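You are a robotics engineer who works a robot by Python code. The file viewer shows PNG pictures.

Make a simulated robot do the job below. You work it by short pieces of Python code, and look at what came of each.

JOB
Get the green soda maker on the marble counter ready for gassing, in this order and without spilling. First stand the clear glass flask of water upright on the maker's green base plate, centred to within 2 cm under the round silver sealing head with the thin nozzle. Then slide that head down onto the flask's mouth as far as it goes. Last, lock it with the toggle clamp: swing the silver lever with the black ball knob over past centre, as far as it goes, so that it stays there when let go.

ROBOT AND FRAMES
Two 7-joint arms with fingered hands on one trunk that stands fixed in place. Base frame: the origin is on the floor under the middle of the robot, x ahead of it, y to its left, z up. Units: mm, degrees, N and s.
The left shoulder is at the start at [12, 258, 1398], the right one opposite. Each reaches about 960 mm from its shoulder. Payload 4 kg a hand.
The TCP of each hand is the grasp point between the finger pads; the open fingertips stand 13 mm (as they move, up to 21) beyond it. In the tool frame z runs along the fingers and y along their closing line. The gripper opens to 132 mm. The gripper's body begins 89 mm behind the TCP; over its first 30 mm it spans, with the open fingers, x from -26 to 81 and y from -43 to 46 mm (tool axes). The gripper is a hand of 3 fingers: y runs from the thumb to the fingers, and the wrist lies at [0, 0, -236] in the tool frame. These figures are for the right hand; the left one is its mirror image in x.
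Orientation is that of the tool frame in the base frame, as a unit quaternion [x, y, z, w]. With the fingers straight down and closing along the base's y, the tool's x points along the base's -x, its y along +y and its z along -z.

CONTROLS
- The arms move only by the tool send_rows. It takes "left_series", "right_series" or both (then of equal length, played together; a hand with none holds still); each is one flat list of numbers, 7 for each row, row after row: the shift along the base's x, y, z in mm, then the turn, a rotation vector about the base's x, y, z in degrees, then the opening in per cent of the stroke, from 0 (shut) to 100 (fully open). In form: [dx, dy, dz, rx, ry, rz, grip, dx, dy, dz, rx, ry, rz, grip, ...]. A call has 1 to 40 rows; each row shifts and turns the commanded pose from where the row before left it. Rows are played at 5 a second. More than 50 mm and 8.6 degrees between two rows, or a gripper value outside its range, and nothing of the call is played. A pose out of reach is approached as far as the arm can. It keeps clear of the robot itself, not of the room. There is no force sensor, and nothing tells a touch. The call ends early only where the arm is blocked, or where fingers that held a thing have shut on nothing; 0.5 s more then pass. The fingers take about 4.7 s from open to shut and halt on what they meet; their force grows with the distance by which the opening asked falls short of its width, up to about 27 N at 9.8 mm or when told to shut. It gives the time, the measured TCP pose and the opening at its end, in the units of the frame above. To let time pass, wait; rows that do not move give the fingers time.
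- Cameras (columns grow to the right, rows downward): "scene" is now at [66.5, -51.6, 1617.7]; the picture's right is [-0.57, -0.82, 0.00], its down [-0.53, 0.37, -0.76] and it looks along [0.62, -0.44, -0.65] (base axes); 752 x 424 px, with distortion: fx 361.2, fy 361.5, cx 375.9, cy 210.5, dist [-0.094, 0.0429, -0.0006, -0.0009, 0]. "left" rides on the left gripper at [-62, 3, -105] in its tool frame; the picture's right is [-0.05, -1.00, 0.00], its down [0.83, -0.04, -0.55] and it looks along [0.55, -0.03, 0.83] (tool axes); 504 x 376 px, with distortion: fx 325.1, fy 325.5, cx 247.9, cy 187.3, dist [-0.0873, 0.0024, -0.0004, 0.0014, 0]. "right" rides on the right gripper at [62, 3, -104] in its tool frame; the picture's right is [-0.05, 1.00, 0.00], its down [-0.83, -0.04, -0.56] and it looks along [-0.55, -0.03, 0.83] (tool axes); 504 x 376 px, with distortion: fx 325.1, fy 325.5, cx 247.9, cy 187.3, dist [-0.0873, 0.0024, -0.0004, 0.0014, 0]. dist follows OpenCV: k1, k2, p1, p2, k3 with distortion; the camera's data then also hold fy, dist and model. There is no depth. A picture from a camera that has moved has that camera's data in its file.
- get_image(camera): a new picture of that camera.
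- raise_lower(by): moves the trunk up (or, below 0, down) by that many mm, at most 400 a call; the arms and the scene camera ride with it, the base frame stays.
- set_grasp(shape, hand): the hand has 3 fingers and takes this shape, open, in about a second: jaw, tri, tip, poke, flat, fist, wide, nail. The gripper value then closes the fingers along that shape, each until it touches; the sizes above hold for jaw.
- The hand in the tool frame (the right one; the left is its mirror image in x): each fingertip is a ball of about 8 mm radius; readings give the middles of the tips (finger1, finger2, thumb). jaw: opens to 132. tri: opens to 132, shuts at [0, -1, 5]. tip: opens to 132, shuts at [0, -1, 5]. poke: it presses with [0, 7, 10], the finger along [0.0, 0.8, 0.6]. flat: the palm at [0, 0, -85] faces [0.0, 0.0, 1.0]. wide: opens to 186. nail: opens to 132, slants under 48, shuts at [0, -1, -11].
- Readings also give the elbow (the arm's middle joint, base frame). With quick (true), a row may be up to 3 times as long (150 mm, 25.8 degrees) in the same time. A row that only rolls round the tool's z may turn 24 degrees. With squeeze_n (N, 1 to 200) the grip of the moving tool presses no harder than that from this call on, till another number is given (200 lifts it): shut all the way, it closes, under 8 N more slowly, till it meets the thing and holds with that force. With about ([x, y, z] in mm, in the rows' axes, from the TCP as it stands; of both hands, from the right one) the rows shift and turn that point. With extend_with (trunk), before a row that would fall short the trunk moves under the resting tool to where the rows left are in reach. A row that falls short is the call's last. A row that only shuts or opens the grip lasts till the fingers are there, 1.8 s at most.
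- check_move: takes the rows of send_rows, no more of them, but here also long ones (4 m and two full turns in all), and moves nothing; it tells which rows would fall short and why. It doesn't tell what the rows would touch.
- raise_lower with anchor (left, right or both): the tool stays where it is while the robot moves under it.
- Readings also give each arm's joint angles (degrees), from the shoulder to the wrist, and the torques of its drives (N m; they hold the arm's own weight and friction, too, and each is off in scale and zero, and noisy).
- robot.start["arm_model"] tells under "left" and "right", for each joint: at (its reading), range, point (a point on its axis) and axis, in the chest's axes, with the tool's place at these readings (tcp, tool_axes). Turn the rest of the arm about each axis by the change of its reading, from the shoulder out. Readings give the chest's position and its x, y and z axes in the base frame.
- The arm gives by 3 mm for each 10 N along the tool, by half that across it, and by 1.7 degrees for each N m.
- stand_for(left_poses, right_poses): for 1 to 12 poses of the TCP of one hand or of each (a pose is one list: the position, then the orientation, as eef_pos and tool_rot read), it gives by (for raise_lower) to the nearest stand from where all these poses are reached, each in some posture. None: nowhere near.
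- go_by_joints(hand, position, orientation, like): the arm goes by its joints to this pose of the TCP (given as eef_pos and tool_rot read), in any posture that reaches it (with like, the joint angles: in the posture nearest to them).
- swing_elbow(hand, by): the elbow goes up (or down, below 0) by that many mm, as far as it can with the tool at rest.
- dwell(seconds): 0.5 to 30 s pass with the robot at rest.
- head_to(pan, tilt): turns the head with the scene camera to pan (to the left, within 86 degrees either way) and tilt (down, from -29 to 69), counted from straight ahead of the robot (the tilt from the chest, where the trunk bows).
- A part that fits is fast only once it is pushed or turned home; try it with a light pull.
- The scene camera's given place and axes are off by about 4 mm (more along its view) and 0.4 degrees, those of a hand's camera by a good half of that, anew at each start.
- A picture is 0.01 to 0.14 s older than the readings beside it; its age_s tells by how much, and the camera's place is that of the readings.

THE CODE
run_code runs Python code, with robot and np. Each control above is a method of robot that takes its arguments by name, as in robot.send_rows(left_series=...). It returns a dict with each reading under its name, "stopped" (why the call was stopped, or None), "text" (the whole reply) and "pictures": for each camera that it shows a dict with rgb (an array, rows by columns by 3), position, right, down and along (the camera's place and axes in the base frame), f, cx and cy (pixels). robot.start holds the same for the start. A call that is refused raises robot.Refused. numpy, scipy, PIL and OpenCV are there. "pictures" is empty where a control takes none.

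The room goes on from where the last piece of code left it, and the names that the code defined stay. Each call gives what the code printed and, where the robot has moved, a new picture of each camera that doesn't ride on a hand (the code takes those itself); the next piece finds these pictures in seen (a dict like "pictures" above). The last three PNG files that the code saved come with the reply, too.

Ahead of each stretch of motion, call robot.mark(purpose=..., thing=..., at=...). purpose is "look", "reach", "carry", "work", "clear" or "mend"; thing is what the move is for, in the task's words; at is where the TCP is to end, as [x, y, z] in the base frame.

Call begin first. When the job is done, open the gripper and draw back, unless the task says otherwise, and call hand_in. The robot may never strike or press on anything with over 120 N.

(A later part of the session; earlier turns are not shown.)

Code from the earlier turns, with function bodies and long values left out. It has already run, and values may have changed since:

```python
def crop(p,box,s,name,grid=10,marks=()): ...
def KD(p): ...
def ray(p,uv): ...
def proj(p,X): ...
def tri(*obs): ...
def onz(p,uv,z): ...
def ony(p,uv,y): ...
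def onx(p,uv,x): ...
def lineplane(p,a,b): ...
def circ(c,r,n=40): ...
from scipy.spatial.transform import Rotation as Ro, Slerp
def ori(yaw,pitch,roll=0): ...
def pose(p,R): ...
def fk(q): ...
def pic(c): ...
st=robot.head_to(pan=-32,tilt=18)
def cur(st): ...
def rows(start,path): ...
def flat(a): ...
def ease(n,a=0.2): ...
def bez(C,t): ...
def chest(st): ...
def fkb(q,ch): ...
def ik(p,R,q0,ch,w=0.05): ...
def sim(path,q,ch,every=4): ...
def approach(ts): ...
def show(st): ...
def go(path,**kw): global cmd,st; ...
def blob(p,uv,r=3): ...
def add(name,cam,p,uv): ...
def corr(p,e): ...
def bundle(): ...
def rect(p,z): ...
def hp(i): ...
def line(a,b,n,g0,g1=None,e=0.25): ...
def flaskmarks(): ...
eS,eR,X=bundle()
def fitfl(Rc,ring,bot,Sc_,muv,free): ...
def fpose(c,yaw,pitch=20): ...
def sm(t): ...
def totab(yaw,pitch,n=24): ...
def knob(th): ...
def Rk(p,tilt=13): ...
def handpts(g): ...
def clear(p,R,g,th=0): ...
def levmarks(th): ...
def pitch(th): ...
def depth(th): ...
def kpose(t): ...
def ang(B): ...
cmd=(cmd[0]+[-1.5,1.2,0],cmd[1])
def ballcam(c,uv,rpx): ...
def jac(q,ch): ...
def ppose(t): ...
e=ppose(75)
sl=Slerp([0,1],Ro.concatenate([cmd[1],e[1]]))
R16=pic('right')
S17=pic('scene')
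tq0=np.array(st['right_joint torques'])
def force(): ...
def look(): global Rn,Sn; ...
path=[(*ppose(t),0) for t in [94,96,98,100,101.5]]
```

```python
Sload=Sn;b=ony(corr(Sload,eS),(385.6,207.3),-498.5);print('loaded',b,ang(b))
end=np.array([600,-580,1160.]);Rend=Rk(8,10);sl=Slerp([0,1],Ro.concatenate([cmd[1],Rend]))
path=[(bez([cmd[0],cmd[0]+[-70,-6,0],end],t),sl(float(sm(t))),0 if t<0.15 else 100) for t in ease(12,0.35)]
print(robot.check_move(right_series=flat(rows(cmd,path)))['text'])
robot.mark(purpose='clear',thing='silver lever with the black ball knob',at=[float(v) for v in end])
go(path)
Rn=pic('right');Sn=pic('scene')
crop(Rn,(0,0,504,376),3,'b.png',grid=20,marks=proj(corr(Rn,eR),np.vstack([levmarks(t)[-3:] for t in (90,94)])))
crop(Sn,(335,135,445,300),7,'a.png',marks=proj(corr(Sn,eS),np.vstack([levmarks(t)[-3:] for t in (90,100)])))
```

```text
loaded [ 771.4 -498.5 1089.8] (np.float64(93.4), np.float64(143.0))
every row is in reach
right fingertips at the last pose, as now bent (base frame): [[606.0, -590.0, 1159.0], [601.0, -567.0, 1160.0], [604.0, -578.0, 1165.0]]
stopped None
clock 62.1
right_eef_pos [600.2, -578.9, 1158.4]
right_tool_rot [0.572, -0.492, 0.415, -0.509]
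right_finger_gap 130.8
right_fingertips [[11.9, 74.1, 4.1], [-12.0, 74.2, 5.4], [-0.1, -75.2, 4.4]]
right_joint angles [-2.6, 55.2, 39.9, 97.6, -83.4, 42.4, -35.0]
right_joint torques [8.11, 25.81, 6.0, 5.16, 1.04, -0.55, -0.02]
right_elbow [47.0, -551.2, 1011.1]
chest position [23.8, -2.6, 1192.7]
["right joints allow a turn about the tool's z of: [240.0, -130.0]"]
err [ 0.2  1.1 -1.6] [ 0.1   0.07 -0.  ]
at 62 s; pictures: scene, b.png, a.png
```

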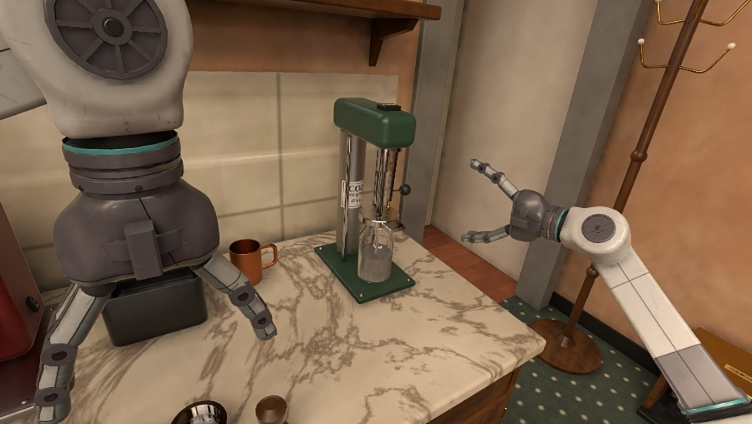

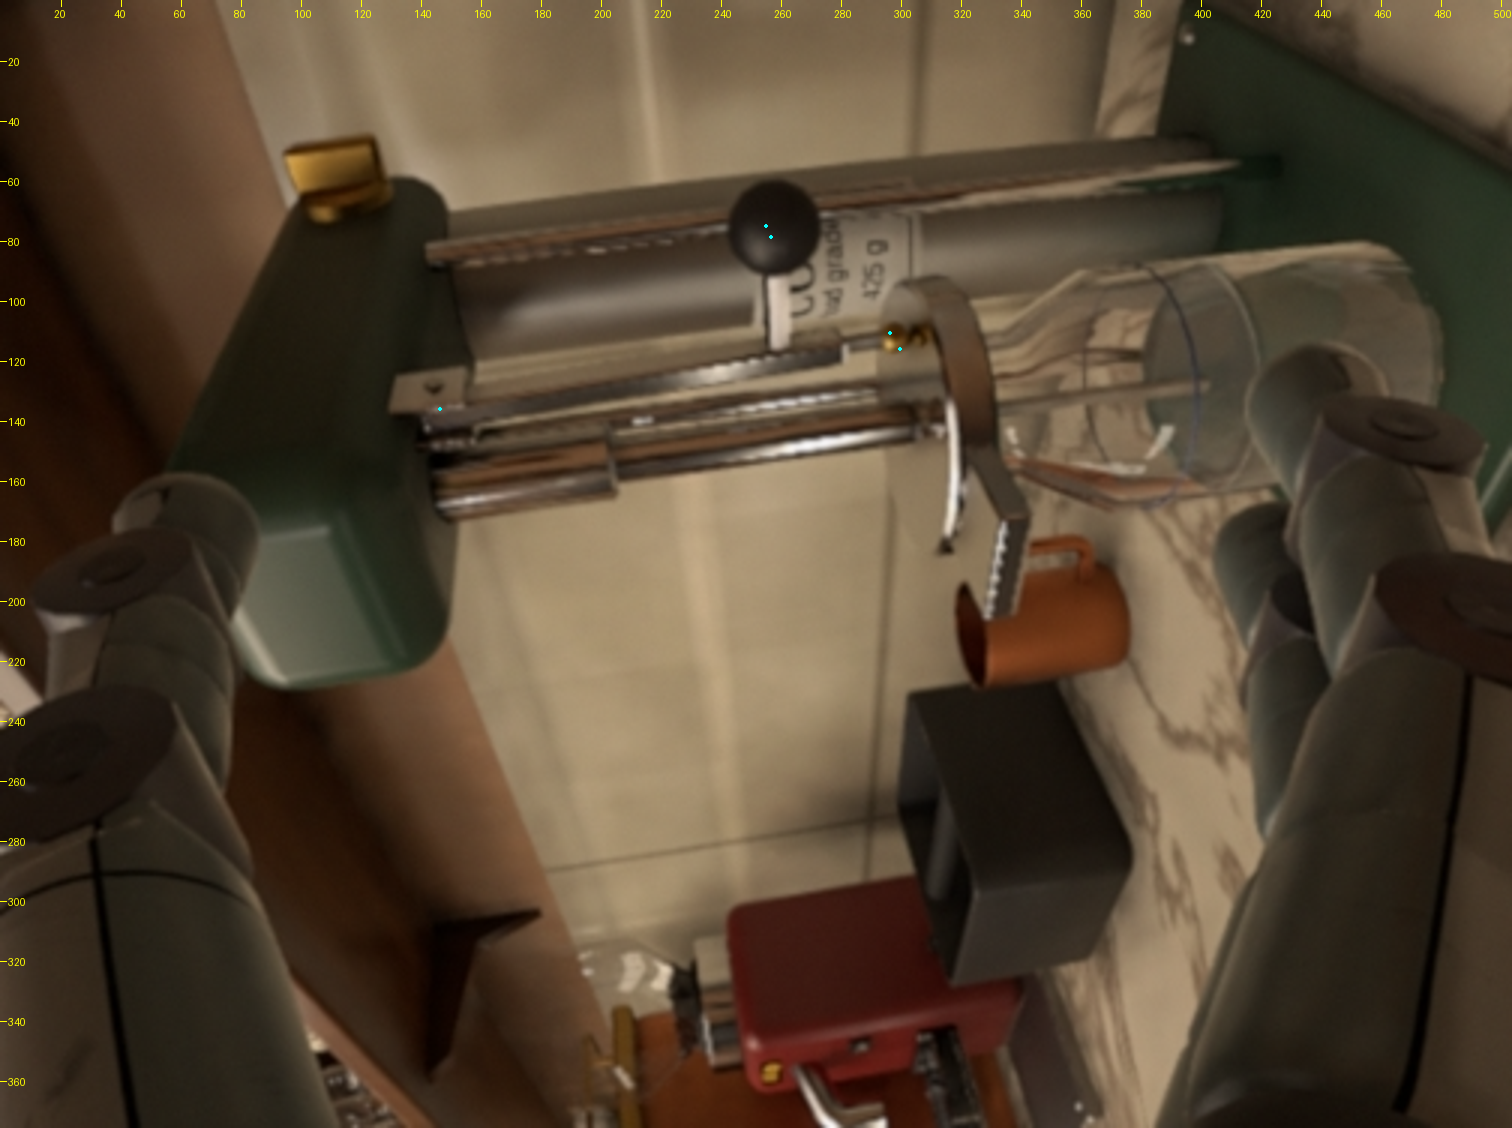

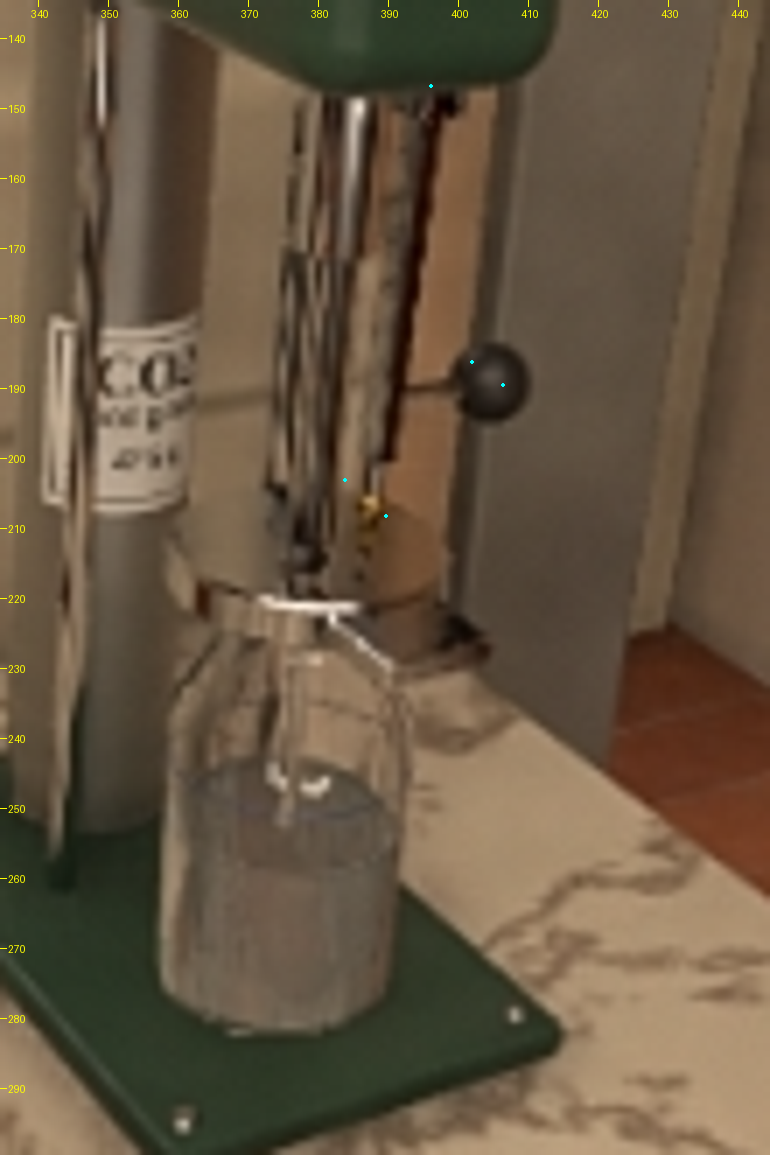

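```python
Rc_,Sc_=corr(Rn,eR),corr(Sn,eS)
B,r=tri((Rc_,(257.3,75.2)),(Sc_,(404.6,189)));print('knob',B,r,ang(B))
b,r=tri((Rc_,(297.5,112)),(Sc_,(387.3,206.7)));print('foot',b,r,ang(b))
print('foot now / loaded',ang(ony(Sc_,(387.3,206.7),-498.5)),ang(ony(corr(Sload,eS),(385.6,207.3),-498.5)))
print('nozzle',tri((Rc_,(403,128)),(Sc_,(375.3,251.5))))
F=np.vstack([circ((762,-470.5,z),r) for z,r in ((918,39.5),(981,38),(1007,41.4))])
crop(Rn,(280,60,500,210),5,'b.png',grid=20,marks=proj(Rc_,F))
crop(Sn,(335,195,425,300),9,'a.png',marks=proj(Sc_,F))
```

```text
knob [ 769.6 -541.4 1127.3] [0.3, 0.3] (np.float64(93.6), np.float64(105.5))
foot [ 771.4 -498.8 1089. ] [0.4, 0.4] (np.float64(93.3), np.float64(143.8))
foot now / loaded (np.float64(93.2), np.float64(143.2)) (np.float64(93.4), np.float64(143.0))
nozzle (array([ 762.2, -471.6,  978.5]), [2.5, 2.5])
at 62 s; pictures: b.png, a.png
```

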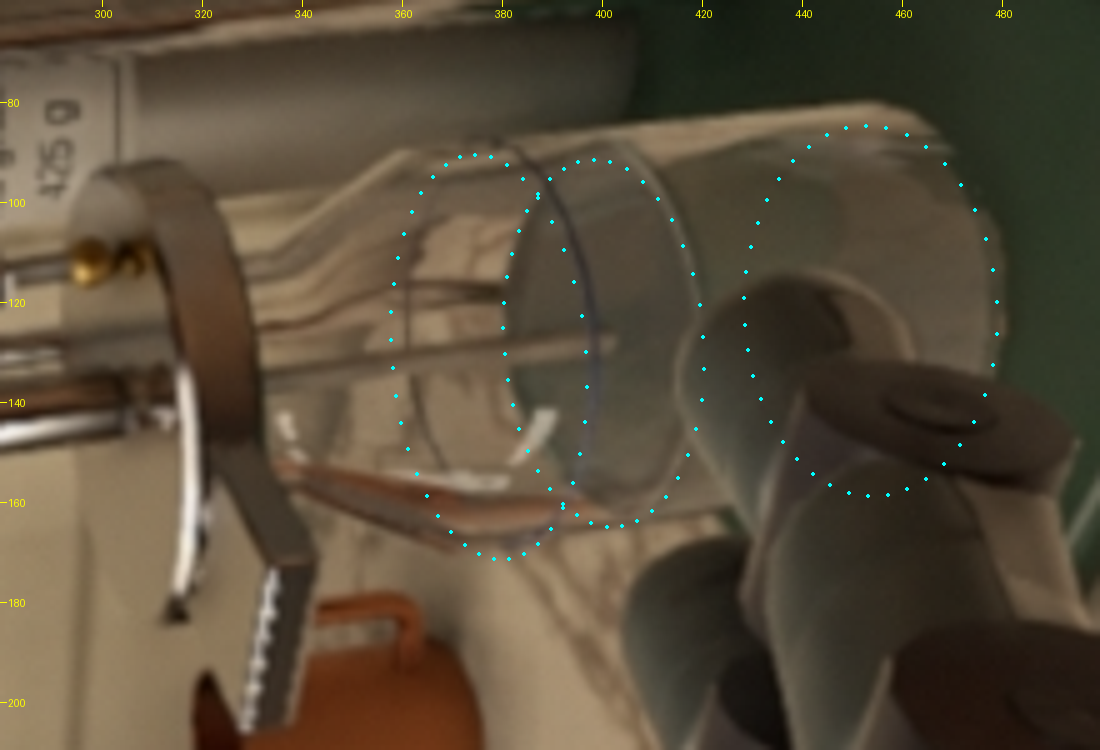

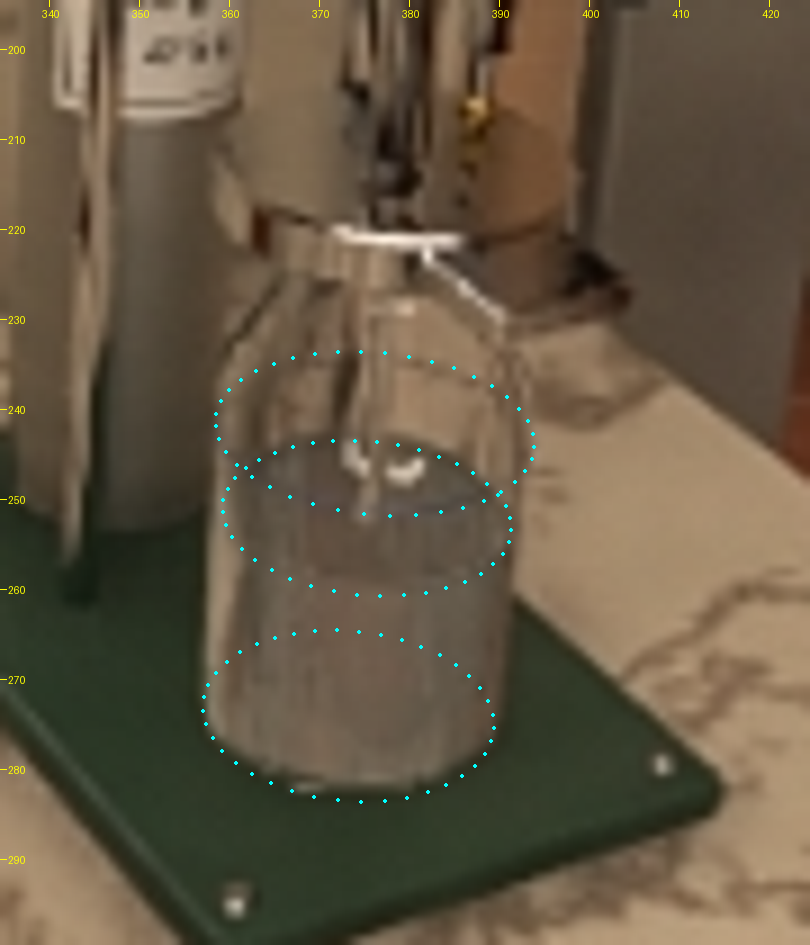

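Request:
hand_in()

```text
Handed in.
```

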